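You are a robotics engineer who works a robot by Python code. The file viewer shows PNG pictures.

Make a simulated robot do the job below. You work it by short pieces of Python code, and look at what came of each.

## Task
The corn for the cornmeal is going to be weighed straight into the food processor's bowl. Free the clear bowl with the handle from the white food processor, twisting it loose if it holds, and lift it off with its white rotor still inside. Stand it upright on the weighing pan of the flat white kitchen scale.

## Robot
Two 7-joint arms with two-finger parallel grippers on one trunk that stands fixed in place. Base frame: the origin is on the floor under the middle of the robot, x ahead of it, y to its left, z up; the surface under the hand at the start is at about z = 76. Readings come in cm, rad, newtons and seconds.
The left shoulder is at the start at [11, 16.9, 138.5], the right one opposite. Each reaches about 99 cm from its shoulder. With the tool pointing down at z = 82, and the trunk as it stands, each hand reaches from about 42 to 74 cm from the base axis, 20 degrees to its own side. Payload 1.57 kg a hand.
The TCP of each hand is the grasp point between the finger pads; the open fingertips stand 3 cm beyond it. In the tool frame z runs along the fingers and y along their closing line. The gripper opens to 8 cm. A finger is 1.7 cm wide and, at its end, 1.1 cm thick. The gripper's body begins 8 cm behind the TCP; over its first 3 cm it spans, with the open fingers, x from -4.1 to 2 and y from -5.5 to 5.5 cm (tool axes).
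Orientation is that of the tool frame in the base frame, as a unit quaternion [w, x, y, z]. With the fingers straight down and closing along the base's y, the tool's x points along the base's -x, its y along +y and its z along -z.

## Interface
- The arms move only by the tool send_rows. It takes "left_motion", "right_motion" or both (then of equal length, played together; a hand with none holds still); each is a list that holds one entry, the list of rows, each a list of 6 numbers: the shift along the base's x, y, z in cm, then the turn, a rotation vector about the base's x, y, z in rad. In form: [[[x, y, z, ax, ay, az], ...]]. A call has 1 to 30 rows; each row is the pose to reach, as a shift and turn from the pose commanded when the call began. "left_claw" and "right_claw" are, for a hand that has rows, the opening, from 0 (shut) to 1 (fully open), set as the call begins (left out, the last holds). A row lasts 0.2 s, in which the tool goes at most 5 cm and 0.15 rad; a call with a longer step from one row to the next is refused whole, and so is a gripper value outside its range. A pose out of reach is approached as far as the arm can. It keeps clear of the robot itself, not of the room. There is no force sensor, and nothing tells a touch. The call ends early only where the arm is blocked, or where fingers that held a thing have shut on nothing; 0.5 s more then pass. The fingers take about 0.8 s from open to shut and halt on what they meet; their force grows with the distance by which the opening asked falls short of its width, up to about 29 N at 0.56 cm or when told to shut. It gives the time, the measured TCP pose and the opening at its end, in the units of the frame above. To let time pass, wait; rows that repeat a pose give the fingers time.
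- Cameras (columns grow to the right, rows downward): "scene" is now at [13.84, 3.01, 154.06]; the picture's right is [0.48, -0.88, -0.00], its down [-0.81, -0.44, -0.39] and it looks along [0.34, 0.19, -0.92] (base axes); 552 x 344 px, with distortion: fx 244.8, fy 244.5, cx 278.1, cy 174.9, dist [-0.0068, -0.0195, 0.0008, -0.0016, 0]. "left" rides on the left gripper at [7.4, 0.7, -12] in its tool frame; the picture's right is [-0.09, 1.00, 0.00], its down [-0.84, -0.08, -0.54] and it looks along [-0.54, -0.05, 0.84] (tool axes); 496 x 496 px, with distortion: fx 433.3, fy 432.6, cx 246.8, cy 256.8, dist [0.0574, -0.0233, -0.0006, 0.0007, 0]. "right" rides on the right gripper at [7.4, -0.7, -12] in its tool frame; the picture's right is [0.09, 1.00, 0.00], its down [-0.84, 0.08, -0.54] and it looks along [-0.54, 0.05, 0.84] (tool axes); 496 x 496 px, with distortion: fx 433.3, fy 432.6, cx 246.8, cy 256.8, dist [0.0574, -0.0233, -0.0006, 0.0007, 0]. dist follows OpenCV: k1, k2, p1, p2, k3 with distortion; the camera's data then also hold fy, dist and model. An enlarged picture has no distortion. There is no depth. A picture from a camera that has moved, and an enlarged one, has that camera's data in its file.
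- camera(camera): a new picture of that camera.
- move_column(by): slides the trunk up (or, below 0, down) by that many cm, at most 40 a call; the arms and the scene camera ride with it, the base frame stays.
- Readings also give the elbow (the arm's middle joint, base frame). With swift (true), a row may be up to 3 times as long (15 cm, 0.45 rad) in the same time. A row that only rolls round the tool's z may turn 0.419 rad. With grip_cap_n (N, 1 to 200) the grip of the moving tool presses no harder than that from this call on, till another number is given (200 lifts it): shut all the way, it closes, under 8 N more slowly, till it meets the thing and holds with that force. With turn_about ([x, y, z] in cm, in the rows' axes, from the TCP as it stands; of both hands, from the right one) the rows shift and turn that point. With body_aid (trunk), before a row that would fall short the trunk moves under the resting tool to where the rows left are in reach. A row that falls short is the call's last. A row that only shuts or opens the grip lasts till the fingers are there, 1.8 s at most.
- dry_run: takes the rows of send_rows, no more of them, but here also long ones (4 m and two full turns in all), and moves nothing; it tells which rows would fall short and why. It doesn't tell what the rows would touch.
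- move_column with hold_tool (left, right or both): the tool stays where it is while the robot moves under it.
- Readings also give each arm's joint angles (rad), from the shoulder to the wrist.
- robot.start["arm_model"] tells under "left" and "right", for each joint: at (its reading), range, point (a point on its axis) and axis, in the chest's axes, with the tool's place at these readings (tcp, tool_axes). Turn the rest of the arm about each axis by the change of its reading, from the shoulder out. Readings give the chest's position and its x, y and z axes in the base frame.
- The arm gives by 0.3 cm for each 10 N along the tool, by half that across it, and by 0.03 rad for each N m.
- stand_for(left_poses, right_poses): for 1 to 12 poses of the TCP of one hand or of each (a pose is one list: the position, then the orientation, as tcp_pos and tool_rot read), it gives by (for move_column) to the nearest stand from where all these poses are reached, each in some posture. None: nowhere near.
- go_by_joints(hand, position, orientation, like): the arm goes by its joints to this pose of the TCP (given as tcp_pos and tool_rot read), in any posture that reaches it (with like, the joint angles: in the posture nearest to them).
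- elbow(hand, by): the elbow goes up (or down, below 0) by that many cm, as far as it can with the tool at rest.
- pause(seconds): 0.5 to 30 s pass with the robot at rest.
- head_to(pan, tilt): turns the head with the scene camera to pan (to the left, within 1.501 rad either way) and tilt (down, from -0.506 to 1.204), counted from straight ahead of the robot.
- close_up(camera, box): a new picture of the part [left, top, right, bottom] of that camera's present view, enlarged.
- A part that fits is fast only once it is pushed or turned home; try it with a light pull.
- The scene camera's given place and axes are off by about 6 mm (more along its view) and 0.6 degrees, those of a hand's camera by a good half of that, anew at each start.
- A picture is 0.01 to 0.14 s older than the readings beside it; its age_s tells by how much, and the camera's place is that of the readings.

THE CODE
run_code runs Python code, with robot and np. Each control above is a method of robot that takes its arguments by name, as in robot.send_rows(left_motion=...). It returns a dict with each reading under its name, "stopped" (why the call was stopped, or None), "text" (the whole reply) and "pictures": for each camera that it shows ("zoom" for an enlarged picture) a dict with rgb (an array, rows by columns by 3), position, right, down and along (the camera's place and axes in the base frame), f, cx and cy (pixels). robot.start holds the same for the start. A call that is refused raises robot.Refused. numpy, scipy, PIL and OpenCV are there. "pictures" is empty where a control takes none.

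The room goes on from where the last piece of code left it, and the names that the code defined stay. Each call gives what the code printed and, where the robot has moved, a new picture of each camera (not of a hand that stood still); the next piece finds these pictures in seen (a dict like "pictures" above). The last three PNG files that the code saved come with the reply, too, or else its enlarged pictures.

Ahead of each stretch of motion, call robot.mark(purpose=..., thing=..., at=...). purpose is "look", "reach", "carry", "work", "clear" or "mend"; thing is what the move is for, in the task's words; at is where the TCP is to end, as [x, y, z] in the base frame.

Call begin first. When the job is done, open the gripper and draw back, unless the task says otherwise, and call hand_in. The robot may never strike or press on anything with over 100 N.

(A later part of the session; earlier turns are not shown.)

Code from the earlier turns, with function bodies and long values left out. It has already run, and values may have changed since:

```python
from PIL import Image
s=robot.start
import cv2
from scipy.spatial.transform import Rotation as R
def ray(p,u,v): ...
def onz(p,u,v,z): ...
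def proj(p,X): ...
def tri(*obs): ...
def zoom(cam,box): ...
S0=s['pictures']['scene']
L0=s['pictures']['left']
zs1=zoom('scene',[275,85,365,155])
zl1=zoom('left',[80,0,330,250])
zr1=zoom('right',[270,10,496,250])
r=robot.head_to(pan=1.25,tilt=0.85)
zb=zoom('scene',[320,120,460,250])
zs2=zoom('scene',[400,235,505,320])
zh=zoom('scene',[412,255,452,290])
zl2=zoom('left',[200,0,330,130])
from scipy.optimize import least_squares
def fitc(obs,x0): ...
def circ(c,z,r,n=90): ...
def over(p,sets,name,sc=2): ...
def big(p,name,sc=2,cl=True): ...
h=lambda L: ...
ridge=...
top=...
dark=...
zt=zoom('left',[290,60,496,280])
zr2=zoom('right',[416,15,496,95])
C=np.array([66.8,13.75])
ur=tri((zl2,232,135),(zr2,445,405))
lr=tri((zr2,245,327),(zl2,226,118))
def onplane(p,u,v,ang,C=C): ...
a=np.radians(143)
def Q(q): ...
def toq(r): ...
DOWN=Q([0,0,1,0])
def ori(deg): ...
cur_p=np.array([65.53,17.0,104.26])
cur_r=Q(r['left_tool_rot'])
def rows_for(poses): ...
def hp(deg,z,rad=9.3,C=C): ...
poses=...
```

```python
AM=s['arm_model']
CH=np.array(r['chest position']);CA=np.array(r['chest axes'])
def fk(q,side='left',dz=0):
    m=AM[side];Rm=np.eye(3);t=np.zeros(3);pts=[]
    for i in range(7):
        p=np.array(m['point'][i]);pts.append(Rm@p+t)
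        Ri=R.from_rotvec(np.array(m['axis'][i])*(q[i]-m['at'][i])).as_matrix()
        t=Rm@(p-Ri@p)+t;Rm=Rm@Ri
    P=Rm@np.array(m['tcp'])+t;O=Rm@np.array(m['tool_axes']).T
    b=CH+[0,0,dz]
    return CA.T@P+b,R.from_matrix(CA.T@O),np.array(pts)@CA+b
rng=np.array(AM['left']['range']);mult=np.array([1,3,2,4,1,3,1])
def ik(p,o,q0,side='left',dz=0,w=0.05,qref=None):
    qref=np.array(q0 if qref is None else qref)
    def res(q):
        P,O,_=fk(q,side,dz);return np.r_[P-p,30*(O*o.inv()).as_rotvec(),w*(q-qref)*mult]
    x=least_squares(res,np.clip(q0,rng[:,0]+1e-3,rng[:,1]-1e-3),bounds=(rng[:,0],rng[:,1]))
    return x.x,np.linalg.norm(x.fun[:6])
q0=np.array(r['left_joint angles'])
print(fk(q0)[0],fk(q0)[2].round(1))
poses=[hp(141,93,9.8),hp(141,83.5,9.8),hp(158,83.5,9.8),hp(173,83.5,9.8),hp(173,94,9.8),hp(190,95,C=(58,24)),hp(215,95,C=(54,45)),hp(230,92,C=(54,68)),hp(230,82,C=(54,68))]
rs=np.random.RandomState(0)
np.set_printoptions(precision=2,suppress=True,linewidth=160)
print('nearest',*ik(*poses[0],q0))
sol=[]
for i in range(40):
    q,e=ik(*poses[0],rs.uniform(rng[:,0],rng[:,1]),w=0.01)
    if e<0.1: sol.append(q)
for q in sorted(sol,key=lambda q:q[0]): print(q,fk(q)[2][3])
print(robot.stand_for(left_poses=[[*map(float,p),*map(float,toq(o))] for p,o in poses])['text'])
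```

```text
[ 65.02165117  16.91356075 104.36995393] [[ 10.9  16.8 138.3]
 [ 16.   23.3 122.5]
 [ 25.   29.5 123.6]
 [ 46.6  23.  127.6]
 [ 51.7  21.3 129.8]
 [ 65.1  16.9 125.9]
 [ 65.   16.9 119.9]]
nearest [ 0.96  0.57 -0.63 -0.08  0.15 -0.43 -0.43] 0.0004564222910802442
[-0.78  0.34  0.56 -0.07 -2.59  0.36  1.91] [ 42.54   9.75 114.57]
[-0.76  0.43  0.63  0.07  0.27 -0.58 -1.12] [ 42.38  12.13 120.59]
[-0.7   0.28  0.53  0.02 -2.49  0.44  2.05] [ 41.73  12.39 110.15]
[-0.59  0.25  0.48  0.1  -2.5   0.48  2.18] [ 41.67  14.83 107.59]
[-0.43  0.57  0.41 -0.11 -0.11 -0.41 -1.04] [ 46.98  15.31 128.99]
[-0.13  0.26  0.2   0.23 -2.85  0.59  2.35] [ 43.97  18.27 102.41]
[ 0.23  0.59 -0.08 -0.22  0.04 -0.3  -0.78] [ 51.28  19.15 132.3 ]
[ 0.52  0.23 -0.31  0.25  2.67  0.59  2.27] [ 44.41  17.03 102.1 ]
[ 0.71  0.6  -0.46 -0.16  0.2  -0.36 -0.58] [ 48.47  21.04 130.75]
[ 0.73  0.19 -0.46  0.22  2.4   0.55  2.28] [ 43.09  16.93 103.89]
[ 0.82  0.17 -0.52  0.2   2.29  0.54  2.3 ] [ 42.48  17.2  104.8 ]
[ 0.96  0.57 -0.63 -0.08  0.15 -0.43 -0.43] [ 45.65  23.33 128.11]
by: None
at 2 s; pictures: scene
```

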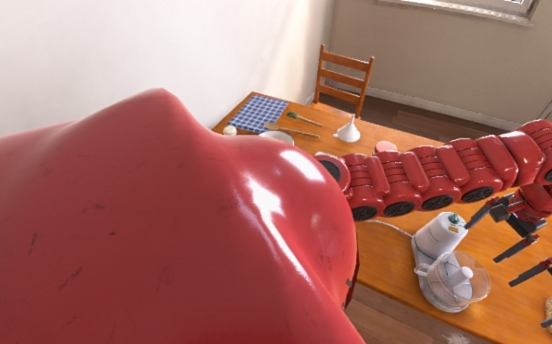

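```python
def pl(p,o): return [*map(float,p),*map(float,toq(o))]
for p,o in poses:
    print(p,np.round(toq(o),3),robot.stand_for(left_poses=[pl(p,o)])['text'])
    sol=[]
    for i in range(14):
        g=rs.uniform(rng[:,0],rng[:,1]);g[0]=np.arctan2(p[1]-17,p[0]-11)+rs.uniform(-.8,.8);g[4]=0;g[5]=-.4;g[6]=0
        q,e=ik(p,o,g,w=0.01)
        if e<0.1: sol.append(q)
    for q in sorted(sol,key=lambda q:q[0])[::2]: print('    ',q,fk(q)[2][3])
```

```text
[59.18 19.92 93.  ] [0.   0.33 0.94 0.  ] by: 10.0
     [-0.76  0.43  0.63  0.07  0.27 -0.58 -1.12] [ 42.38  12.13 120.59]
     [-0.76  0.43  0.63  0.07  0.27 -0.58 -1.12] [ 42.38  12.13 120.59]
     [-0.22  0.58  0.27 -0.17 -0.11 -0.35 -0.95] [ 49.05  17.17 130.92]
     [-0.03  0.59  0.13 -0.2  -0.06 -0.32 -0.87] [ 50.49  18.28 131.88]
     [ 0.19  0.59 -0.05 -0.22  0.03 -0.3  -0.79] [ 51.26  19.05 132.29]
     [ 0.96  0.57 -0.63 -0.08  0.15 -0.43 -0.43] [ 45.65  23.33 128.11]
[59.18 19.92 83.5 ] [0.   0.33 0.94 0.  ] by: 0.0
     [-0.36  0.22  0.47  0.32  0.81 -0.68 -0.57] [ 39.81  22.09 105.26]
     [-0.36  0.22  0.47  0.32  0.81 -0.68 -0.57] [ 39.81  22.09 105.26]
     [ 0.03  0.5   0.08 -0.16  0.02 -0.29 -0.88] [ 52.22  18.5  123.15]
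     [ 0.61  0.18 -0.53  0.36 -1.   -0.68 -1.18] [ 42.06  10.61 105.25]
     [ 0.61  0.18 -0.53  0.36 -1.   -0.68 -1.18] [ 42.06  10.61 105.25]
     [ 0.77  0.15 -0.63  0.31 -1.12 -0.63 -1.11] [ 41.64  11.98 108.05]
     [ 0.77  0.15 -0.63  0.31 -1.12 -0.63 -1.11] [ 41.64  11.98 108.05]
[57.71 17.42 83.5 ] [0.   0.19 0.98 0.  ] by: 0.0
     [-0.46  0.47  0.4  -0.1   0.13 -0.36 -0.79] [ 47.83  13.22 121.27]
     [-0.42  0.19  0.5   0.34  0.91 -0.68 -0.15] [ 38.74  21.92 105.26]
     [-0.42  0.19  0.5   0.34  0.91 -0.68 -0.15] [ 38.74  21.92 105.26]
     [-0.42  0.19  0.5   0.34  0.91 -0.68 -0.15] [ 38.74  21.92 105.26]
     [-0.25  0.49  0.26 -0.15  0.05 -0.3  -0.69] [ 50.37  15.13 122.92]
     [ 0.08  0.51  0.   -0.19  0.   -0.25 -0.47] [ 52.64  17.01 123.82]
     [ 0.93  0.42 -0.63 -0.08 -0.33 -0.4   0.05] [ 46.29  22.76 119.87]
[57.07 14.94 83.5 ] [0.   0.06 1.   0.  ] by: 0.0
     [-0.84  0.35  0.6   0.03  0.49 -0.49 -0.47] [ 41.71   9.35 115.62]
     [-0.6   0.18  0.58  0.3   1.   -0.65  0.11] [ 38.23  19.41 107.33]
     [-0.54  0.18  0.55  0.33  0.98 -0.66  0.16] [ 38.37  20.29 106.33]
     [-0.47  0.19  0.51  0.35  0.95 -0.68  0.19] [ 38.53  20.97 105.26]
     [-0.47  0.19  0.51  0.35  0.95 -0.68  0.19] [ 38.53  20.97 105.26]
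     [ 0.49  0.16 -0.55  0.39 -1.1  -0.68 -0.62] [ 39.93   5.67 105.25]
     [ 0.81  0.45 -0.6  -0.1  -0.24 -0.36  0.36] [ 47.4   20.05 121.14]
[57.07 14.94 94.  ] [0.   0.06 1.   0.  ] by: 10.0
     [-0.88  0.52  0.63 -0.01  0.   -0.5  -0.5 ] [ 41.54   8.76 125.53]
     [-0.88  0.52  0.63 -0.01  0.   -0.5  -0.5 ] [ 41.54   8.76 125.53]
     [-0.88  0.52  0.63 -0.01  0.   -0.5  -0.5 ] [ 41.54   8.76 125.54]
     [-0.45  0.6   0.37 -0.18 -0.19 -0.35 -0.31] [ 46.82  13.03 131.97]
     [-0.11  0.61  0.11 -0.24 -0.08 -0.29 -0.19] [ 49.96  14.5  133.65]
     [ 0.08  0.61 -0.05 -0.25  0.03 -0.27 -0.14] [ 50.72  14.84 133.93]
[48.84 22.39 95.  ] [ 0.   -0.09  1.    0.  ] by: 10.0
[46.38 39.67 95.  ] [ 0.   -0.3   0.95  0.  ] by: 10.0
     [-0.22  0.63  0.63 -0.12 -0.33 -0.41 -0.29] [ 38.27  29.48 131.01]
     [ 0.08  0.64  0.45 -0.22 -0.34 -0.32 -0.13] [ 39.94  33.75 133.93]
     [ 0.4   0.63  0.21 -0.29 -0.2  -0.24 -0.04] [ 42.54  36.73 135.39]
     [ 0.48  0.63  0.14 -0.3  -0.14 -0.23 -0.03] [ 43.1   37.19 135.56]
     [ 1.04  0.65 -0.33 -0.3   0.35 -0.24 -0.06] [ 42.93  36.94 135.5 ]
[48.02 60.88 92.  ] [ 0.   -0.42  0.91  0.  ] by: -10.0
     [ 0.6   0.39  0.26  0.21  0.21 -0.68 -0.11] [ 37.27  44.61 113.75]
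     [ 0.77  0.5   0.11  0.    0.01 -0.5  -0.13] [ 38.99  46.83 123.57]
     [ 0.95  0.52 -0.01 -0.03 -0.   -0.48 -0.05] [ 38.36  48.25 124.79]
     [ 1.24  0.51 -0.23 -0.01 -0.02 -0.49  0.1 ] [ 36.33  49.51 124.2 ]
     [ 1.29  0.5  -0.27 -0.01 -0.03 -0.5   0.12] [ 35.91  49.58 123.79]
     [ 1.46  0.37 -0.44  0.21 -0.4  -0.68  0.04] [ 34.96  46.4  113.75]
     [ 1.46  0.37 -0.44  0.21 -0.4  -0.68  0.04] [ 34.96  46.4  113.75]
[48.02 60.88 82.  ] [ 0.   -0.42  0.91  0.  ] by: -20.0
     [ 0.9   0.36  0.02  0.16  0.02 -0.58 -0.06] [ 37.01  46.03 109.72]
     [ 0.91  0.38  0.01  0.12  0.01 -0.54 -0.06] [ 37.46  46.69 111.71]
     [ 0.92  0.38  0.01  0.11  0.   -0.54 -0.06] [ 37.48  46.76 111.85]
     [ 0.94  0.35 -0.01  0.18 -0.01 -0.59 -0.05] [ 36.71  45.87 108.71]
     [ 0.98  0.35 -0.04  0.19 -0.04 -0.6  -0.05] [ 36.55  45.85 108.26]
     [ 1.02  0.34 -0.07  0.2  -0.08 -0.61 -0.04] [ 36.44  45.87 108.06]
     [ 1.13  0.34 -0.16  0.18 -0.17 -0.6  -0.02] [ 36.2   46.25 108.64]
at 2 s; pictures: scene
```

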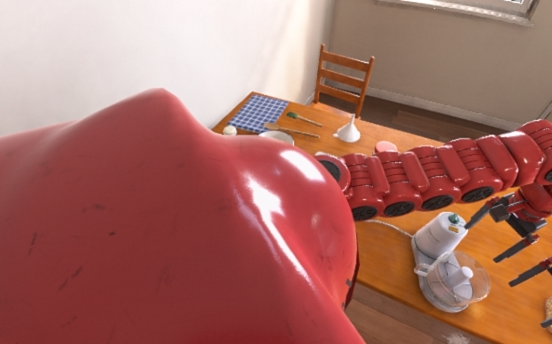

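```python
from scipy.spatial.transform import Slerp
def lin(p0,o0,p1,o1,n,ease=True):
    t=np.arange(1,n+1)/n
    if ease: t=t*t*(3-2*t)
    sl=Slerp([0,1],R.concatenate([o0,o1]))
    return [(np.array(p0)+(np.array(p1)-np.array(p0))*k,sl(k)) for k in t]
def dry(poses): return robot.dry_run(left_motion=[np.array(rows_for(poses)).tolist()])['text']
pre=hp(141,92.5,9.8)
print(dry(lin(cur_p,cur_r,*pre,10)))
print(dry(lin(cur_p,cur_r,*pre,20)+lin(*pre,*hp(141,83.5,9.8),8)))
for q1 in (0.1,0.4):
    qg,e=ik(*pre,[q1,.59,-(q1-.1)*.75,-.2,0,-.3,-.8],w=.02);print(qg,e)
    for t in np.linspace(0,1,7):
        P,O,pts=fk(q0+(qg-q0)*t);print('  ',P,O.as_matrix()[:,2],pts[3])
```

```text
left hand would fall short: row 3, 4, 5, 6, 7, 8, 9, 10 (row 3: joint 3, 6 at its end (1 is at the shoulder); short by 0.6 cm and 0.035 rad; the last pose is in reach with the trunk moved by 5.0 cm; with body_aid the robot looks for a place from which the rows are in reach)
left hand would fall short: row 6, 7, 8, 9, 10, 11, 12, 13, 14, 15, 16, 17, 18, 19, 20, 21, 22, 23, 24, 25, 26, 27, 28 (row 6: joint 3, 6 at its end (1 is at the shoulder); short by 0.3 cm and 0.017 rad; another posture of the arm reaches the last pose; with body_aid the robot looks for a place from which the rows are in reach)
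[ 0.12  0.59  0.01 -0.21 -0.   -0.3  -0.81] 1.5819509805041353e-06
   [ 65.02  16.91 104.37] [-0.  0. -1.] [ 46.61  22.97 127.61]
   [ 66.87  18.67 101.78] [ 0.    0.01 -1.  ] [ 48.42  22.52 128.35]
   [67.56 20.19 99.42] [ 0.01  0.02 -1.  ] [ 49.83  21.92 129.13]
   [67.07 21.25 97.29] [ 0.01  0.03 -1.  ] [ 50.82  21.22 129.91]
   [65.44 21.64 95.4 ] [ 0.01  0.03 -1.  ] [ 51.39  20.45 130.64]
   [62.77 21.23 93.78] [ 0.01  0.02 -1.  ] [ 51.54  19.65 131.28]
   [59.18 19.92 92.5 ] [-0.  0. -1.] [ 51.27  18.86 131.79]
[ 0.39  0.59 -0.21 -0.21  0.1  -0.3  -0.72] 1.83920679861338e-06
   [ 65.02  16.91 104.37] [-0.  0. -1.] [ 46.61  22.97 127.61]
   [ 65.89  17.85 101.55] [-0.  0. -1.] [ 47.8   22.55 128.21]
   [65.99 18.78 98.99] [-0.    0.01 -1.  ] [ 48.82  22.05 128.87]
   [65.32 19.55 96.76] [-0.    0.01 -1.  ] [ 49.66  21.5  129.57]
   [63.92 20.07 94.91] [-0.    0.01 -1.  ] [ 50.32  20.9  130.29]
   [61.85 20.21 93.47] [-0.  0. -1.] [ 50.79  20.28 131.02]
   [59.18 19.92 92.5 ] [-0. -0. -1.] [ 51.07  19.64 131.73]
at 2 s; pictures: scene
```

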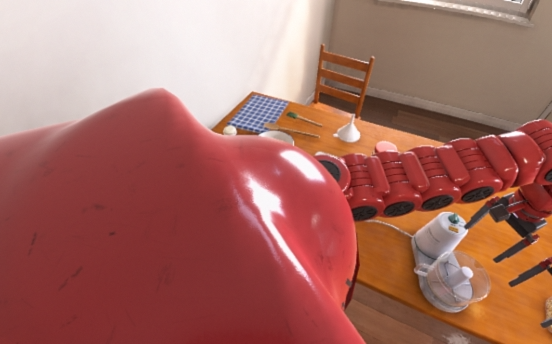

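```python
def bez(P,o0,o1,n,ease=True):
    P=[np.array(x,float) for x in P];t=np.arange(1,n+1)/n
    if ease: t=t*t*(3-2*t)
    sl=Slerp([0,1],R.concatenate([o0,o1]));out=[]
    for k in t:
        A=P
        while len(A)>1: A=[a*(1-k)+b*k for a,b in zip(A[:-1],A[1:])]
        out.append((A[0],sl(k)))
    return out
rest=[hp(141,88,9.8),hp(141,83.5,9.8),hp(151,83.5,9.8),hp(161,83.5,9.8),hp(171,83.5,9.8),hp(171,88,9.8),hp(171,91,9.8),hp(171,94,9.8)]
for mid in ([65,17,96],[66,16,93],[64,17,98]):
    print(mid,dry(bez([cur_p,mid,pre[0]],cur_r,pre[1],14)+rest))
for q1 in (0.9,0.7,0.5,0.3,0.1,0):
    def res(q):
        P,O,_=fk(np.r_[q1,q]);return np.r_[P-fk(q0)[0],30*(O*cur_r.inv()).as_rotvec()]
    x=least_squares(res,[.6,-q1*.6,-.05,0,-.5,0],bounds=(rng[1:,0],rng[1:,1]));print(q1,x.x,round(x.cost,3),fk(np.r_[q1,x.x])[2][3])
```

```text
[65, 17, 96] left hand would fall short: row 7, 8, 9, 10, 11, 12, 13, 14, 15, 16, 17, 18, 19, 20, 21, 22 (row 7: joint 3, 6 at its end (1 is at the shoulder); short by 0.9 cm and 0.035 rad; the last pose is in reach with the trunk moved by 5.0 cm; with body_aid the robot looks for a place from which the rows are in reach)
[66, 16, 93] left hand would fall short: row 8, 9, 10, 11, 12, 13, 14, 15, 21, 22 (row 8: joint 3, 6 at its end (1 is at the shoulder); short by 0.8 cm and 0.035 rad; the last pose is in reach with the trunk moved by 5.0 cm; with body_aid the robot looks for a place from which the rows are in reach)
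[64, 17, 98] left hand would fall short: row 6, 7, 8, 9, 10, 11, 12, 13, 14, 15, 16, 17, 18, 19, 20, 21, 22 (row 6: joint 3, 6 at its end (1 is at the shoulder); short by 1.3 cm and 0.07 rad; the last pose is in reach with the trunk moved by 5.0 cm; with body_aid the robot looks for a place from which the rows are in reach)
0.9 [ 0.57 -0.59  0.08  0.13 -0.65  0.32] 0.0 [ 46.65  23.   127.99]
0.7 [ 0.64 -0.45 -0.04  0.28 -0.54  0.19] 0.0 [ 47.61  20.26 133.92]
0.5 [ 0.65 -0.32 -0.09  0.22 -0.51  0.09] 0.073 [ 48.79  18.51 135.66]
0.3 [ 0.65 -0.18 -0.12  0.13 -0.49  0.02] 0.069 [ 49.41  17.22 136.75]
0.1 [ 0.65 -0.03 -0.13  0.02 -0.48 -0.05] 0.001 [ 49.31  16.18 137.23]
0 [ 0.64  0.05 -0.12 -0.03 -0.48 -0.08] 0.0 [ 49.11  15.68 137.  ]
at 2 s; pictures: scene
```

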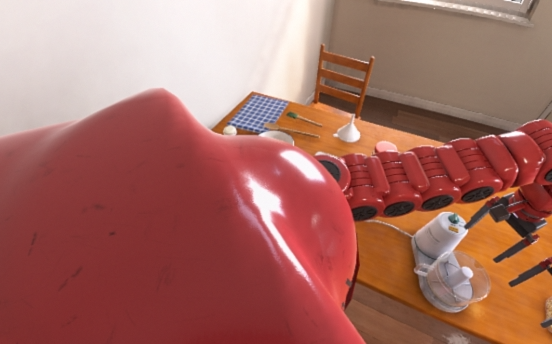

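```python
robot.mark(purpose='reach',thing='clear bowl with the handle',at=[59.2,19.9,83.5])
r=robot.elbow(hand='left',by=10)
print(r['text'])
cur_p=np.array(r['left_tcp_pos']);cur_r=Q(r['left_tool_rot'])
print(dry(bez([cur_p,[60,18.5,100],pre[0]],cur_r,pre[1],10)+rest))
```

```text
clock: 2.6
left_tcp_pos: [65.54, 16.97, 104.3]
left_tool_rot: [-0.001, -0.001, 1.0, -0.001]
left_opening: 8.01
left_joint angles: [0.925, 0.637, -0.6, 0.023, 0.326, -0.593, 0.326]
left_elbow: [46.6, 23.42, 130.72]
left hand out of reach, approached as far as the arm can: row 1
right_tcp_pos: [64.29, 2.41, 104.27]
right_tool_rot: [-0.002, 0.0, 1.0, -0.001]
right_opening: 8.01
right_joint angles: [0.415, 0.632, -0.504, 0.005, 0.278, -0.586, 0.621]
right_elbow: [48.02, -9.29, 130.98]
trunk travel left (down, up): [-69.9, 19.1]
chest position: [0.34, 0.11, 129.87]
chest axes: [[1.0, 0.0, -0.0034], [0.0, 1.0, -0.0005], [0.0034, 0.0005, 1.0]]
head pan, tilt: [1.251, 0.85]
left hand would fall short: row 3, 4, 5, 6, 7, 8, 9, 10, 11, 12, 13, 14, 15, 16, 17, 18 (row 3: joint 3, 6 at its end (1 is at the shoulder); short by 1.4 cm and 0.07 rad; the last pose is in reach with the trunk moved by 5.0 cm; with body_aid the robot looks for a place from which the rows are in reach)
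at 3 s; pictures: scene
```

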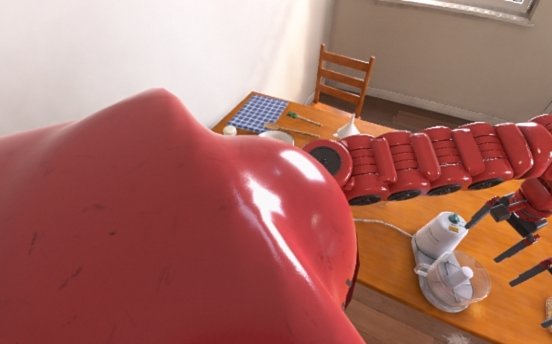

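```python
q0=np.array(r['left_joint angles']);CH=np.array(r['chest position'])
T=np.array([70.8,25.7])
def hand_pts(op=8):
    pts=[]
    for sg in (-1,1):
        for z in np.arange(-8,3.1,1):
            for x in (-1.1,1.1):
                for y in (op/2,op/2+1.5): pts.append([x,sg*y,z])
    for x in (-4.1,2):
        for y in np.linspace(-6.5,6.5,7):
            for z in (-8,-11,-14): pts.append([x,y,z])
    return np.array(pts)
def cyl(X,c,rad,top):
    dr=np.linalg.norm(X[:,:2]-c,axis=1)-rad;dz=X[:,2]-top
    return np.where((dr>0)&(dz>0),np.hypot(dr,dz),np.maximum(dr,dz)).min()
def clear(P,O,op=8):
    X=O.apply(hand_pts(op))+P
    return min(cyl(X,T,4.7,95.2),cyl(X,np.array([71.8,27.2]),2,97.5)),min(cyl(X,C,7.1,88.5),cyl(X,C,1.8,90))
off=cur_p-fk(q0)[0];print(off)
for tgt in ([59.2,19.9,95],[59.2,19.9,97],[58,19,95],[58,18,95],[57,19,94],[58.5,18.5,96]):
  for q1 in (0.1,0.3,0.5):
    qg,e=ik(np.array(tgt)-off,ori(141),[q1,.6,-(q1-.05)*.75,-.22,0,-.3,-.8],w=.02)
    cl=[clear(fk(q0+(qg-q0)*t)[0]+off,fk(q0+(qg-q0)*t)[1]) for t in np.linspace(0,1,21)]
    print(tgt,qg,round(e,2),np.min(cl,0))
```

```text
[ 2.43  0.84 -0.6 ]
[59.2, 19.9, 95] [ 0.13  0.62 -0.01 -0.26  0.01 -0.28 -0.79] 0.0 [-1.02  4.08]
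[59.2, 19.9, 95] [ 0.31  0.63 -0.16 -0.26  0.13 -0.28 -0.77] 0.0 [-1.17  4.03]
[59.2, 19.9, 95] [ 0.48  0.64 -0.3  -0.25  0.25 -0.29 -0.74] 0.0 [-0.77  4.05]
[59.2, 19.9, 97] [ 0.13  0.64 -0.01 -0.26  0.01 -0.29 -0.8 ] 0.0 [0.22 5.96]
[59.2, 19.9, 97] [ 0.25  0.65 -0.11 -0.26  0.1  -0.29 -0.79] 0.0 [-0.03  5.9 ]
[59.2, 19.9, 97] [ 0.25  0.65 -0.11 -0.26  0.1  -0.29 -0.79] 0.0 [-0.03  5.9 ]
[58, 19, 95] [ 0.12  0.63 -0.01 -0.28  0.01 -0.26 -0.78] 0.0 [-0.66  4.18]
[58, 19, 95] [ 0.3   0.63 -0.17 -0.28  0.15 -0.26 -0.77] 0.0 [-0.9   4.16]
[58, 19, 95] [ 0.47  0.64 -0.31 -0.26  0.28 -0.28 -0.74] 0.0 [-0.19  4.18]
[58, 18, 95] [ 0.1   0.63 -0.02 -0.28  0.02 -0.26 -0.76] 0.0 [-0.69  3.81]
[58, 18, 95] [ 0.28  0.63 -0.17 -0.28  0.15 -0.26 -0.74] 0.0 [-0.59  3.81]
[58, 18, 95] [ 0.45  0.64 -0.32 -0.26  0.28 -0.28 -0.72] 0.0 [-0.04  3.81]
[57, 19, 94] [ 0.11  0.62 -0.01 -0.29  0.01 -0.24 -0.78] 0.0 [-1.07  3.53]
[57, 19, 94] [ 0.3   0.63 -0.17 -0.29  0.16 -0.24 -0.77] 0.0 [-0.95  3.43]
[57, 19, 94] [ 0.48  0.63 -0.32 -0.27  0.29 -0.26 -0.75] 0.0 [-0.22  3.52]
[58.5, 18.5, 96] [ 0.11  0.64 -0.02 -0.27  0.02 -0.27 -0.77] 0.0 [-0.29  4.78]
[58.5, 18.5, 96] [ 0.28  0.64 -0.17 -0.27  0.15 -0.27 -0.76] 0.0 [-0.43  4.78]
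[58.5, 18.5, 96] [ 0.39  0.65 -0.25 -0.26  0.23 -0.28 -0.75] 0.0 [-0.14  4.77]
at 3 s; pictures: none, as the robot has not moved
```

```python
rr=robot.camera(camera='scene');print(rr['text'])
P,O,pts=fk(q0);print(P,(O*cur_r.inv()).as_rotvec(),pts)
def sf(ps): return robot.stand_for(left_poses=[pl(*x) for x in ps])['by']
for z in (83,88,93,98,103):
    print(z,[sf([(np.array([10.9+rho*np.cos(.87),16.9+rho*np.sin(.87),z]),ori(230))]) for rho in (36,40,44,48,52,56,60,64)])
print(sf([hp(141,96,9.8),hp(141,83.5,9.8),hp(171,83.5,9.8),hp(171,95,9.8)]))
za=zoom('scene',[290,100,552,260])
```

```text
taken
[ 63.11  16.13 104.9 ] [-0. -0. -0.] [[ 10.9   16.98 138.42]
 [ 15.85  23.55 122.53]
 [ 24.4   29.54 126.04]
 [ 45.35  22.18 131.7 ]
 [ 50.69  20.38 132.9 ]
 [ 63.12  16.19 126.4 ]
 [ 63.12  16.17 120.4 ]]
83 [0.0, 0.0, 0.0, 0.0, 0.0, -10.0, -20.0, None]
88 [0.0, 0.0, 0.0, 0.0, 0.0, -10.0, -20.0, None]
93 [10.0, 10.0, 10.0, 10.0, 0.0, 0.0, -10.0, None]
98 [10.0, 10.0, 10.0, 10.0, 10.0, 0.0, -10.0, None]
103 [None, None, None, None, 10.0, 0.0, 0.0, None]
10.0
at 3 s; pictures: scene, 087_zoom.png
```

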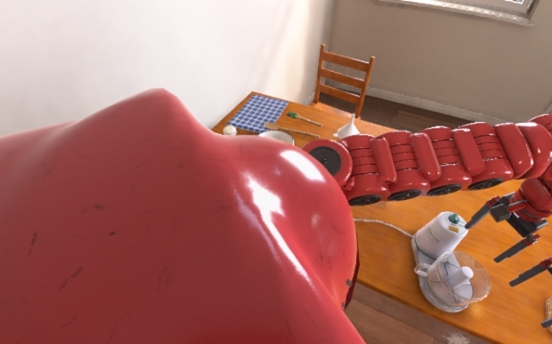

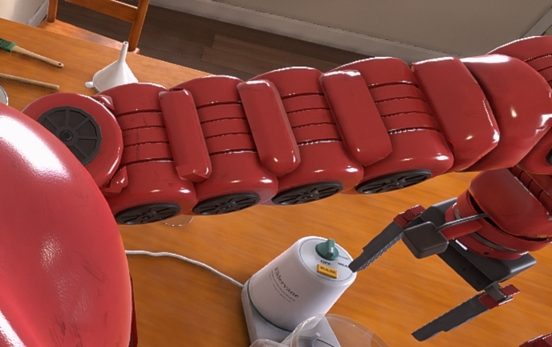

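```python
def build(side):
    m=AM[side];P=np.array(m['point']);A=np.array(m['axis']);U=A/np.linalg.norm(A,axis=1)[:,None];at=m['at'];d=5.76
    H=[(0,P[0],U[0])];v=np.array([0,0,-1.])
    for j,n in ((1,3),(2,2),(3,4),(4,1),(5,3),(6,1)):
        if n==1: H.append((j,P[j],U[j]));continue
        vs=[]
        for k in range(n): v=R.from_rotvec(U[j]*at[j]).apply(v);vs.append(v)
        for k in range(n): H.append((j,P[j]-d*np.sum(vs[k:n-1],0) if k<n-1 else P[j],U[j]))
    print(side,'end dir',v);return H
HH={k:build(k) for k in ('left','right')}
def fk(q,side='left',dz=0):
    m=AM[side];Rm=np.eye(3);t=np.zeros(3);pts=[None]*7
    Rs=R.from_rotvec([u*(q[j]-m['at'][j]) for j,p,u in HH[side]]).as_matrix()
    for (j,p,u),Ri in zip(HH[side],Rs):
        pts[j]=Rm@p+t;t=Rm@(p-Ri@p)+t;Rm=Rm@Ri
    P=Rm@np.array(m['tcp'])+t;O=Rm@np.array(m['tool_axes']).T;b=CH+[0,0,dz]
    return CA.T@P+b,R.from_matrix(CA.T@O),np.array(pts)@CA+b
print(fk(q0)[0],cur_p,fk(q0)[2][3],r['left_elbow'])
off=cur_p-fk(q0)[0]
for dz in (0,10):
  print('dz',dz)
  for z in (82,88,94,99,104):
    out=[]
    for rho in (36,40,44,48,52,56,60,64):
        q,e=ik(np.array([10.9+rho,16.9,z]),ori(180),[0,.5,0,-.1,0,-.4,0],dz=dz,w=.01)
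        out.append('%d:%s'%(rho,q[[1,3,5]]) if e<.1 else '%d: X%.1f'%(rho,e))
    print(z,' '.join(out))
```

```text
left end dir [ 0.  0. -1.]
right end dir [ 0.01 -0.   -1.  ]
[ 65.03  16.94 104.53] [ 65.54  16.97 104.3 ] [ 46.53  23.23 130.64] [46.6, 23.42, 130.72]
dz 0
82 36: X7.4 40: X4.8 44: X2.4 48:[ 0.65 -0.25 -0.25] 52:[ 0.62 -0.3  -0.22] 56:[ 0.57 -0.19 -0.31] 60: X0.7 64: X3.7
88 36: X10.6 40: X7.9 44: X5.2 48: X2.4 52:[ 0.65 -0.18 -0.35] 56:[ 0.63 -0.24 -0.31] 60:[ 0.54 -0.09 -0.43] 64: X2.5
94 36: X12.7 40: X9.8 44: X6.9 48: X3.9 52: X0.9 56:[ 0.65 -0.14 -0.42] 60:[ 0.61 -0.14 -0.43] 64: X1.8
99 36: X13.4 40: X10.4 44: X7.4 48: X4.3 52: X1.1 56:[ 0.65 -0.07 -0.5 ] 60:[ 0.65 -0.13 -0.46] 64: X1.5
104 36: X13.1 40: X10.0 44: X7.0 48: X4.0 52: X0.9 56:[ 0.65 -0.01 -0.57] 60:[ 0.65 -0.07 -0.54] 64: X1.6
dz 10
82 36: X2.9 40: X0.4 44:[ 0.55 -0.3  -0.15] 48:[ 0.54 -0.28 -0.17] 52:[ 0.49 -0.17 -0.26] 56: X0.9 60: X3.8 64: X6.7
88 36: X5.8 40: X3.1 44: X0.4 48:[ 0.6  -0.3  -0.19] 52:[ 0.57 -0.26 -0.23] 56:[ 0.51 -0.13 -0.33] 60: X1.8 64: X4.8
94 36: X8.3 40: X6.0 44: X3.5 48: X0.8 52:[ 0.64 -0.3  -0.24] 56:[ 0.59 -0.21 -0.31] 60: X0.2 64: X3.3
99 36: X11.0 40: X8.3 44: X5.6 48: X2.7 52:[ 0.65 -0.16 -0.37] 56:[ 0.64 -0.25 -0.31] 60:[ 0.56 -0.1  -0.43] 64: X2.4
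104 36: X12.7 40: X9.8 44: X6.9 48: X3.9 52: X0.9 56:[ 0.65 -0.14 -0.42] 60:[ 0.61 -0.14 -0.43] 64: X1.8
at 3 s; pictures: none, as the robot has not moved
```

```python
robot.mark(purpose='reach',thing='clear bowl with the handle',at=[59.2,19.9,83.5])
r=robot.move_column(by=10,hold_tool='left')
print(r['text'])
cur_p=np.array(r['left_tcp_pos']);cur_r=Q(r['left_tool_rot']);CH=np.array(r['chest position'])
for mid in ([61,18.5,100],[62,18.5,98],[64,17.5,96]):
    print(mid,dry(bez([cur_p,mid,pre[0]],cur_r,pre[1],10)+rest))
```

```text
clock: 4.8
left_tcp_pos: [65.53, 17.01, 104.24]
left_tool_rot: [-0.002, -0.001, 1.0, -0.001]
left_opening: 8.01
left_joint angles: [0.864, 0.618, -0.599, -0.07, 0.267, -0.468, 0.276]
left_elbow: [47.64, 22.06, 136.45]
right_tcp_pos: [64.38, 2.3, 114.32]
right_tool_rot: [-0.002, 0.0, 1.0, -0.001]
right_opening: 8.01
right_joint angles: [0.415, 0.63, -0.503, 0.003, 0.272, -0.585, 0.62]
right_elbow: [47.99, -9.03, 141.3]
trunk travel left (down, up): [-79.9, 9.1]
chest position: [0.46, 0.08, 139.9]
chest axes: [[1.0, 0.0, -0.0035], [0.0, 1.0, -0.0005], [0.0035, 0.0005, 1.0]]
head pan, tilt: [1.251, 0.85]
[61, 18.5, 100] every row is in reach
[62, 18.5, 98] every row is in reach
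[64, 17.5, 96] every row is in reach
at 5 s; pictures: scene, right
```

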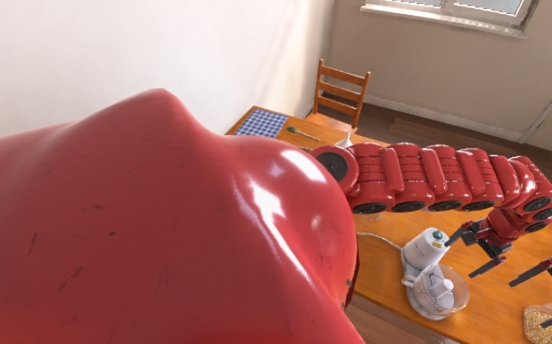

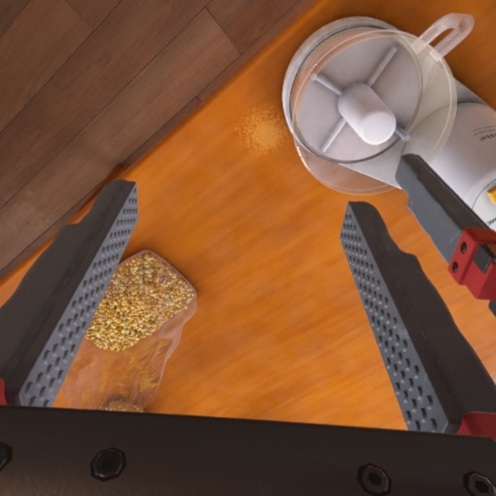

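```python
R1=seen['right']
zr3=zoom('right',[400,0,490,90]);big(zr3,'a.png')
zr4=zoom('right',[270,0,496,226]);big(zr4,'b.png',cl=False)
carry=[hp(175,94,9.8,C=(62,15)),hp(180,94,9.8,C=(57,20)),hp(185,94,9.8,C=(55.5,26)),hp(195,94,9.8,C=(55,35)),hp(210,94,9.8,C=(54,45)),hp(220,94,9.8,C=(54,56)),hp(230,94,9.8,C=(54,68))]
print(dry(bez([cur_p,[61,18.5,100],pre[0]],cur_r,pre[1],10)+rest+carry))
```

```text
every row is in reach
at 5 s; pictures: scene, a.png, b.png
```

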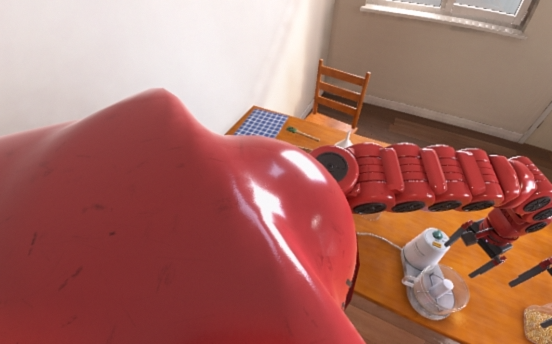

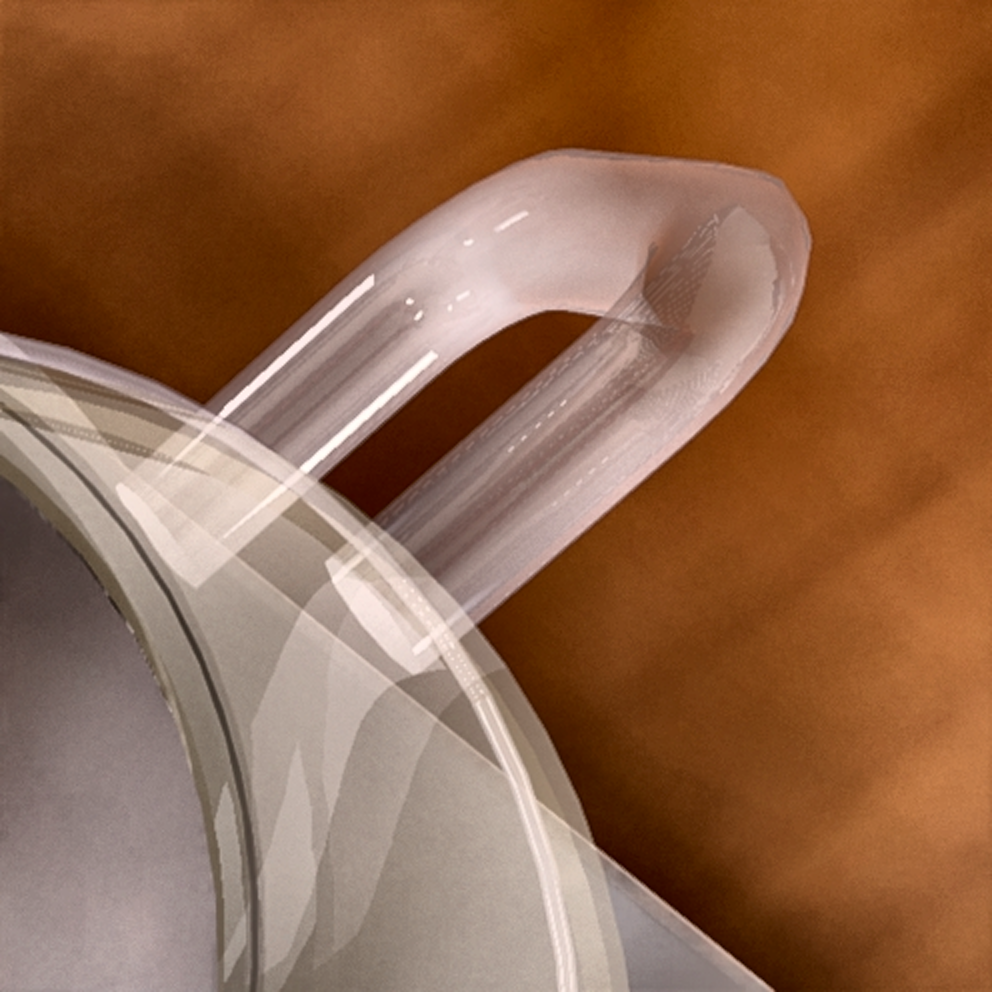

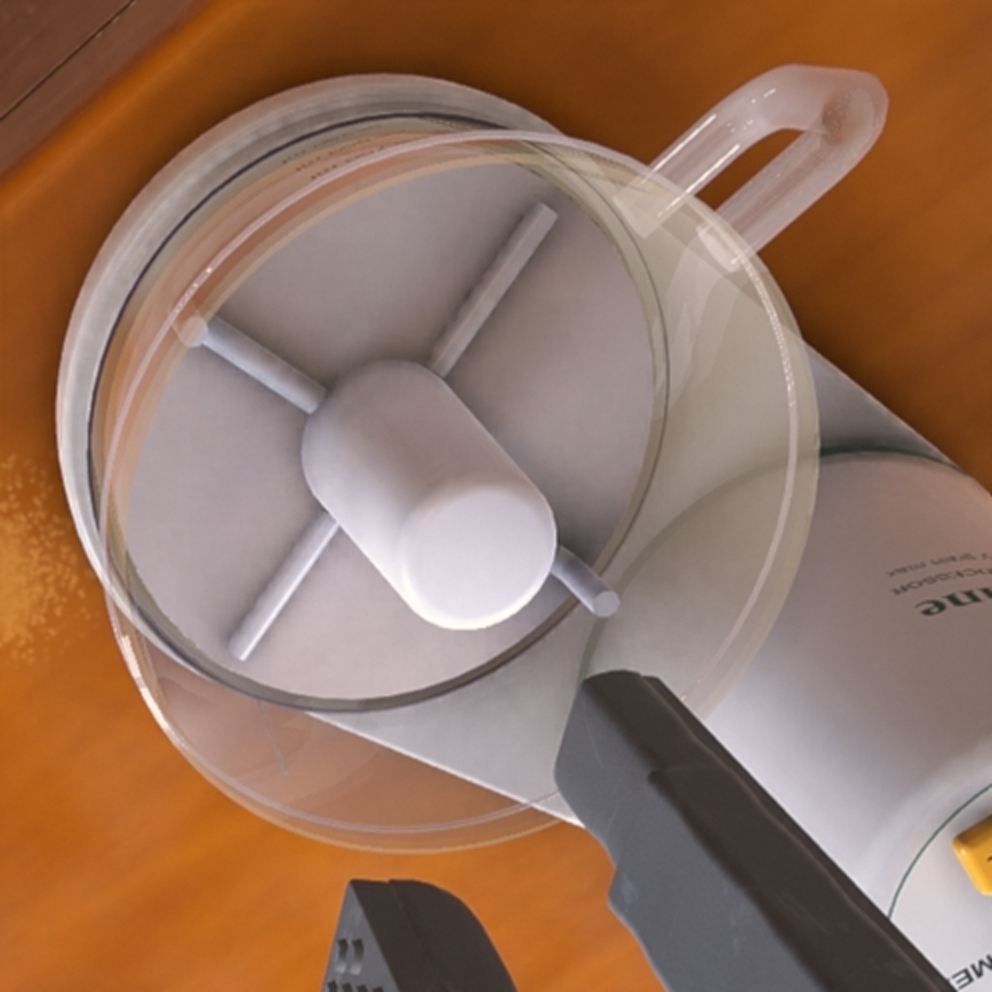

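```python
for (A,B,z) in (((378,615),(680,345),85.5),((160,533),(420,310),80.5)):
    a_,b_=[onz(zr3,*h([x])[0],z) for x in (A,B)];d=b_-a_;print(a_,b_,np.degrees(np.arctan2(d[1],d[0])))
a_,b_=onz(zl2,232,135,85.5),onz(zl2,320,0,85.5);d=b_-a_;print(a_,b_,np.degrees(np.arctan2(d[1],d[0])))
cur_p=np.array([65.53,17.0,104.26]);cur_r=DOWN
def go(poses,claw=None,**kw):
    global cur_p,cur_r,r
    if claw is not None: kw['left_claw']=claw
    r=robot.send_rows(left_motion=[np.array(rows_for(poses)).tolist()],**kw)
    cur_p,cur_r=np.array(poses[-1][0]),poses[-1][1]
    print('stopped',r['stopped'],'t',r['clock'],'pos',r['left_tcp_pos'],'err',np.array(r['left_tcp_pos'])-cur_p,'rot err',np.round((Q(r['left_tool_rot'])*cur_r.inv()).as_rotvec()*57.3,2),'open',r['left_opening'],'q',r['left_joint angles'],'chest',r['chest position'])
    for l in r['text'].splitlines():
        if 'reach' in l or 'block' in l or 'short' in l: print(l)
pre=hp(141,92.5,9.7)
path=bez([cur_p,[60.5,18.5,101],pre[0]],cur_r,pre[1],9)
print(np.min([clear(*x,op=6) for x in path],0),dry(path))
robot.mark(purpose='reach',thing='clear bowl with the handle',at=[float(x) for x in pre[0]])
go(path,claw=0.5)
```

```text
[61.39 17.89 85.5 ] [59.36 19.55 85.5 ] 140.63119871730245
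[61.47 17.81 80.5 ] [59.6  19.48 80.5 ] 138.2330224532627
[61.44 18.25 85.5 ] [59.63 19.78 85.5 ] 139.56278995642515
[3.15 2.24] every row is in reach
stopped None t 9.0 pos [58.99, 19.79, 92.58] err [-0.27 -0.06  0.08] rot err [0.15 0.07 0.1 ] open 4.01 q [0.607, 0.182, -0.52, 0.316, -0.911, -0.648, -1.002] chest [0.47, 0.04, 140.05]
at 9 s; pictures: scene, left
```

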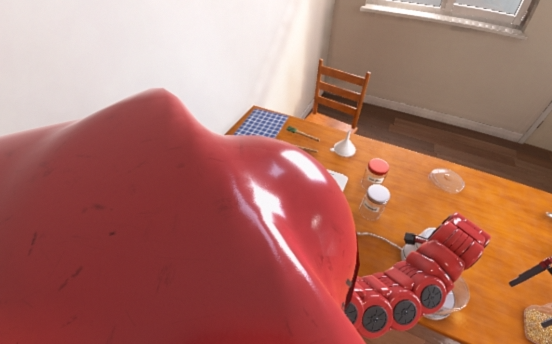

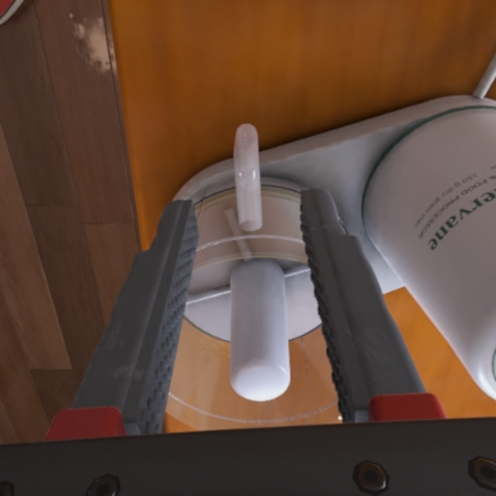

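```python
L1=seen['left'];S2=seen['scene'];print(r['left_elbow'])
zj=zoom('scene',[310,145,430,240])
robot.mark(purpose='look',thing='kitchen scale',at=[float(x) for x in cur_p])
rr=robot.head_to(pan=0.45,tilt=1.1)
S3=robot.camera(camera='scene')['pictures']['scene'];print(S3['position'])
u,v=proj(S3,[54,66,78])[0];print(u,v)
zsc=zoom('scene',[int(u-55),int(v-35),int(u+75),int(v+55)]);big(zsc,'a.png',cl=False)
zl3=zoom('left',[170,105,330,265]);big(zl3,'b.png')
big(zj,'c.png',cl=False)
```

```text
[40.4, 13.6, 116.49]
[ 14.45   2.92 164.45]
186.80454781037713 134.99952415476628
at 11 s; pictures: scene, a.png, b.png, c.png
```

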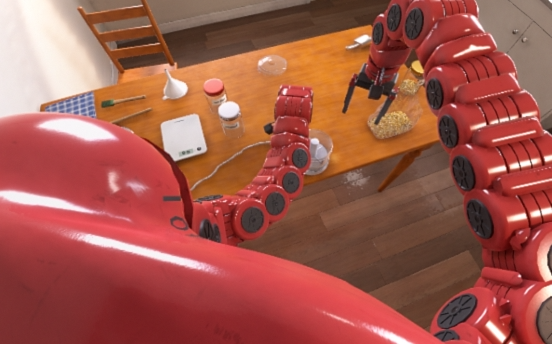

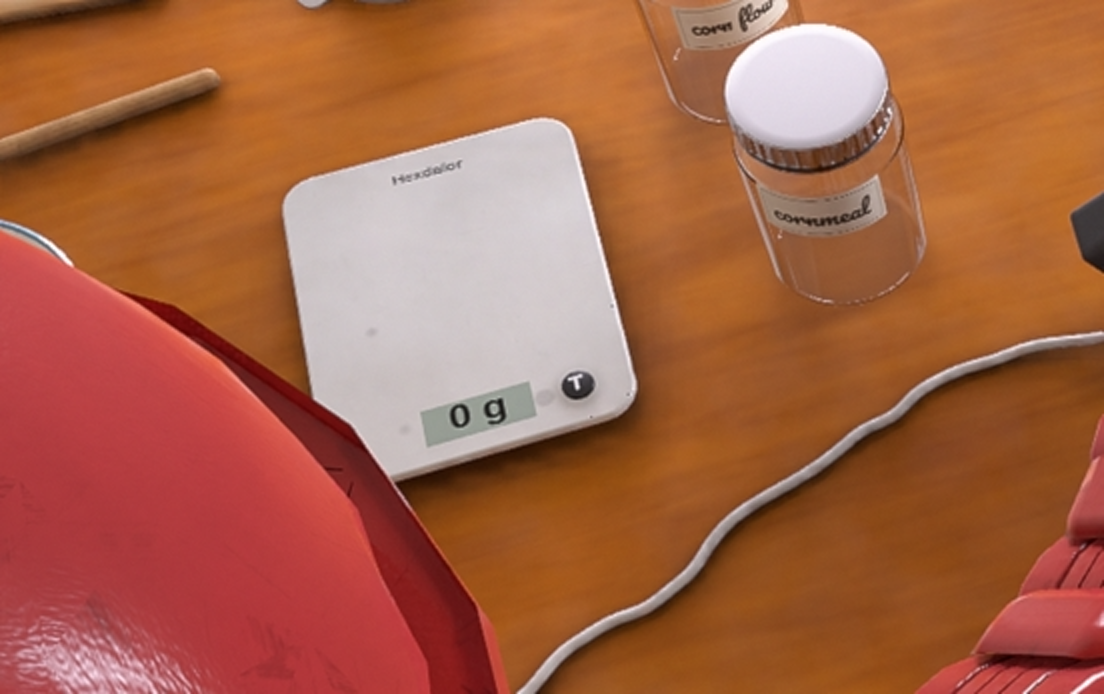

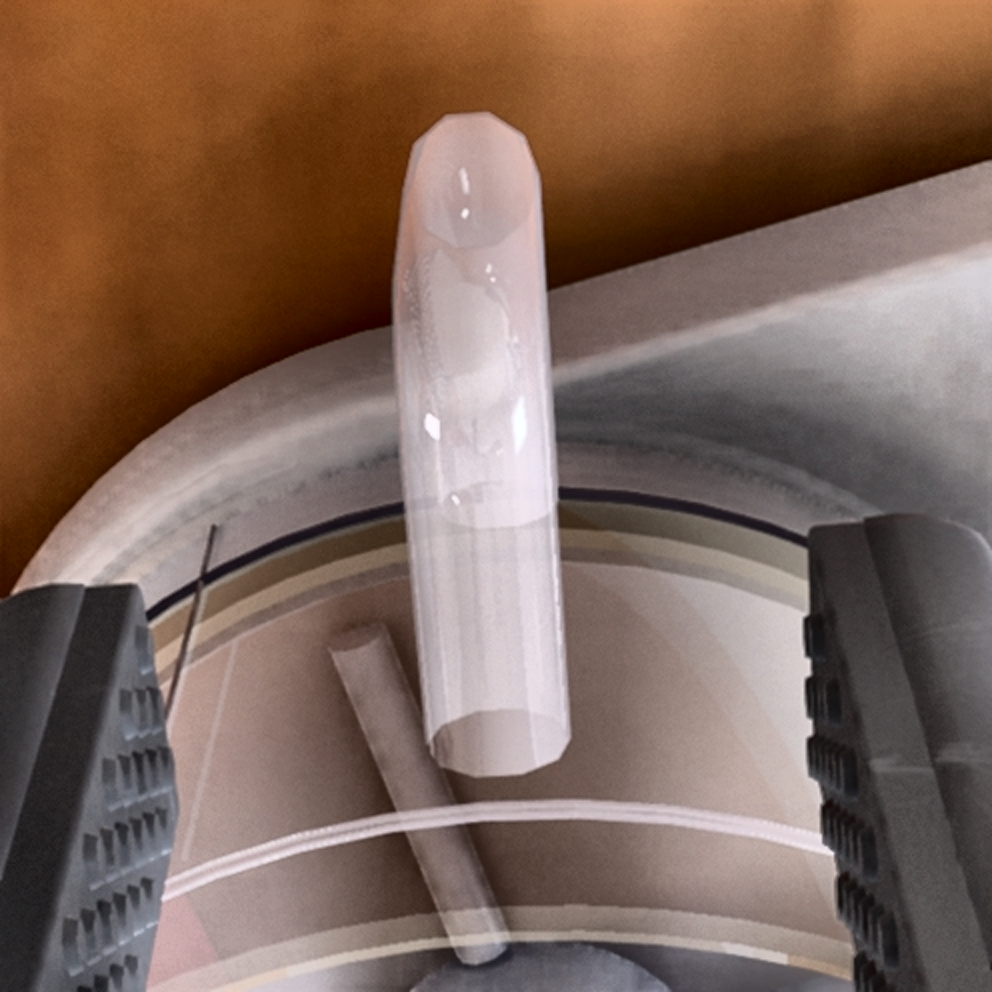

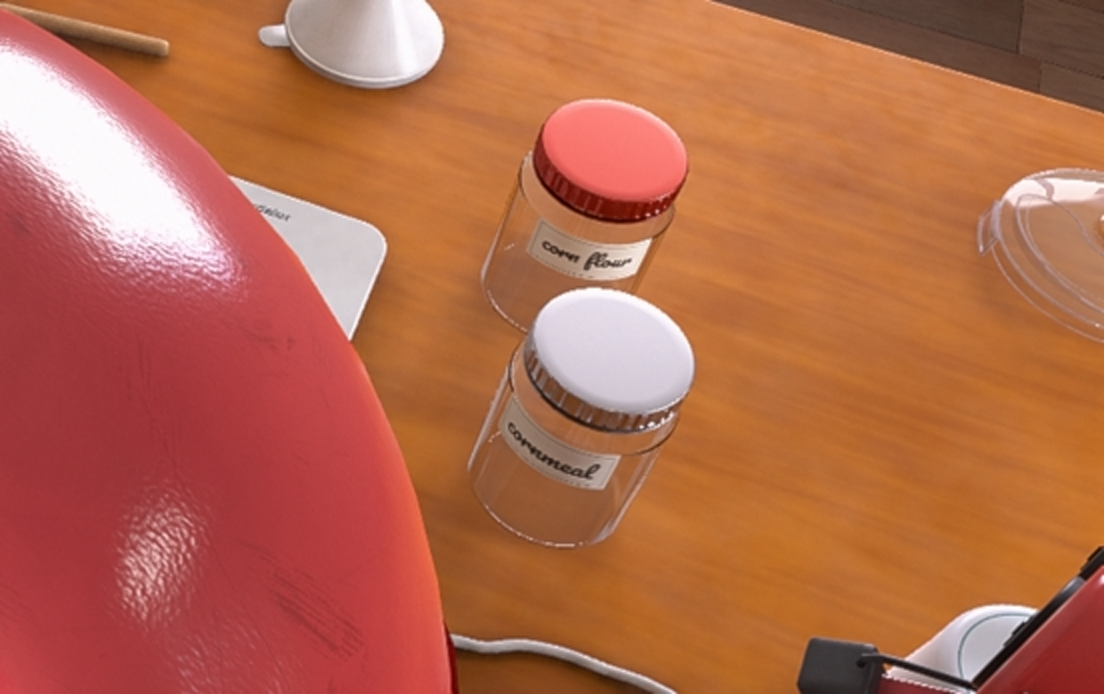

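```python
H=lambda u,v:h([(u,v)])[0]
for n,uv in dict(farL=(278,187),farR=(568,110),nearR=(642,405),near=(395,474),T=(578,384),disp=(478,413),dispTL=(421,411),dispTR=(529,381),logo=(428,172)).items(): print(n,onz(zsc,*H(*uv),78))
print('jar base',fitc([(zsc,h([(775,275),(800,296),(845,303),(900,285),(926,245)])),(zj,h([(469,465),(490,515),(560,547),(610,532)]))],[64,49,76,4.5]))
jb=[onz(zsc,*H(*uv),76)[:2] for uv in [(775,275),(800,296),(845,303),(900,285),(926,245)]]
o=least_squares(lambda x:np.linalg.norm(jb-x[:2],axis=1)-x[2],[64,49,4.5]);print(o.x)
for z in (86,88,90,92): print(onz(zsc,*H(807,86),z))
print('upper root',tri((zl3,*H(499,742)),(zr3,*H(378,615)),(zl2,232,135)))
print('lower root',tri((zl3,*H(495,505)),(zr3,*H(160,533))))
print('rotor top',tri((L1,260.5,379),(zl1,233,284)),tri((L1,260.5,379),(zl1,233,284),(zr1,316,331),(zr4,*H(477,553))))
print('outer',onz(zl3,*H(471,200),84.5),onz(zl3,*H(471,200),83))
for n,uv in dict(uc=(740,240),lc=(560,225),mid=(650,235),uo=(785,180),lo=(560,150)).items(): print(n,onplane(zr3,*H(*uv),np.radians(140.5),C=np.array([66.7,13.55])))
def handle_pts(ang,C=C,r1=10.0,z0=80.6,z1=85.4):
    e=np.array([np.cos(np.radians(ang)),np.sin(np.radians(ang))]);pts=[]
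    for rr_ in np.linspace(6.9,r1,10): pts+= [[*(C+e*rr_),z0],[*(C+e*rr_),z1]]
    for z in np.linspace(z0,z1,12): pts.append([*(C+e*r1),z])
    return np.array(pts)
sets=[circ(C,87.7,6.94),circ(C,86.3,6.99),circ(C,79.6,6.78),handle_pts(140),np.array([[*C,z] for z in np.linspace(80,89,10)])]
over(L1,sets,'a.png');over(zr4,sets,'b.png')
```

```text
farL [54.2  80.65 78.  ]
farR [66.32 68.77 78.  ]
nearR [50.84 53.39 78.  ]
near [41.44 62.86 78.  ]
T [50.46 57.29 78.  ]
disp [46.53 61.12 78.  ]
dispTL [45.29 63.99 78.  ]
dispTR [49.45 59.82 78.  ]
logo [58.89 73.47 78.  ]
jar base (array([68.24, 51.64, 73.38,  4.71]), array([ 0.22,  0.27,  0.18,  0.28,  0.16, -0.22, -0.42, -0.37, -0.09]))
[66.63 50.22  4.75]
[68.57 51.95 86.  ]
[67.19 50.7  88.  ]
[65.81 49.45 90.  ]
[64.43 48.2  92.  ]
upper root (array([61.36, 18.01, 85.43]), [0.2, 0.09, 0.26])
lower root (array([61.39, 17.78, 80.5 ]), [0.08, 0.08])
rotor top (array([66.53, 13.73, 89.51]), [0.24, 0.24]) (array([66.64, 13.62, 89.31]), [0.22, 0.27, 0.05, 0.12])
outer [58.14 20.56 84.5 ] [58.47 20.22 83.  ]
uc [10.4  84.56]
lc [10.2  81.48]
mid [10.28 83.12]
uo [10.94 84.24]
lo [10.82 80.07]
at 11 s; pictures: a.png, b.png
```

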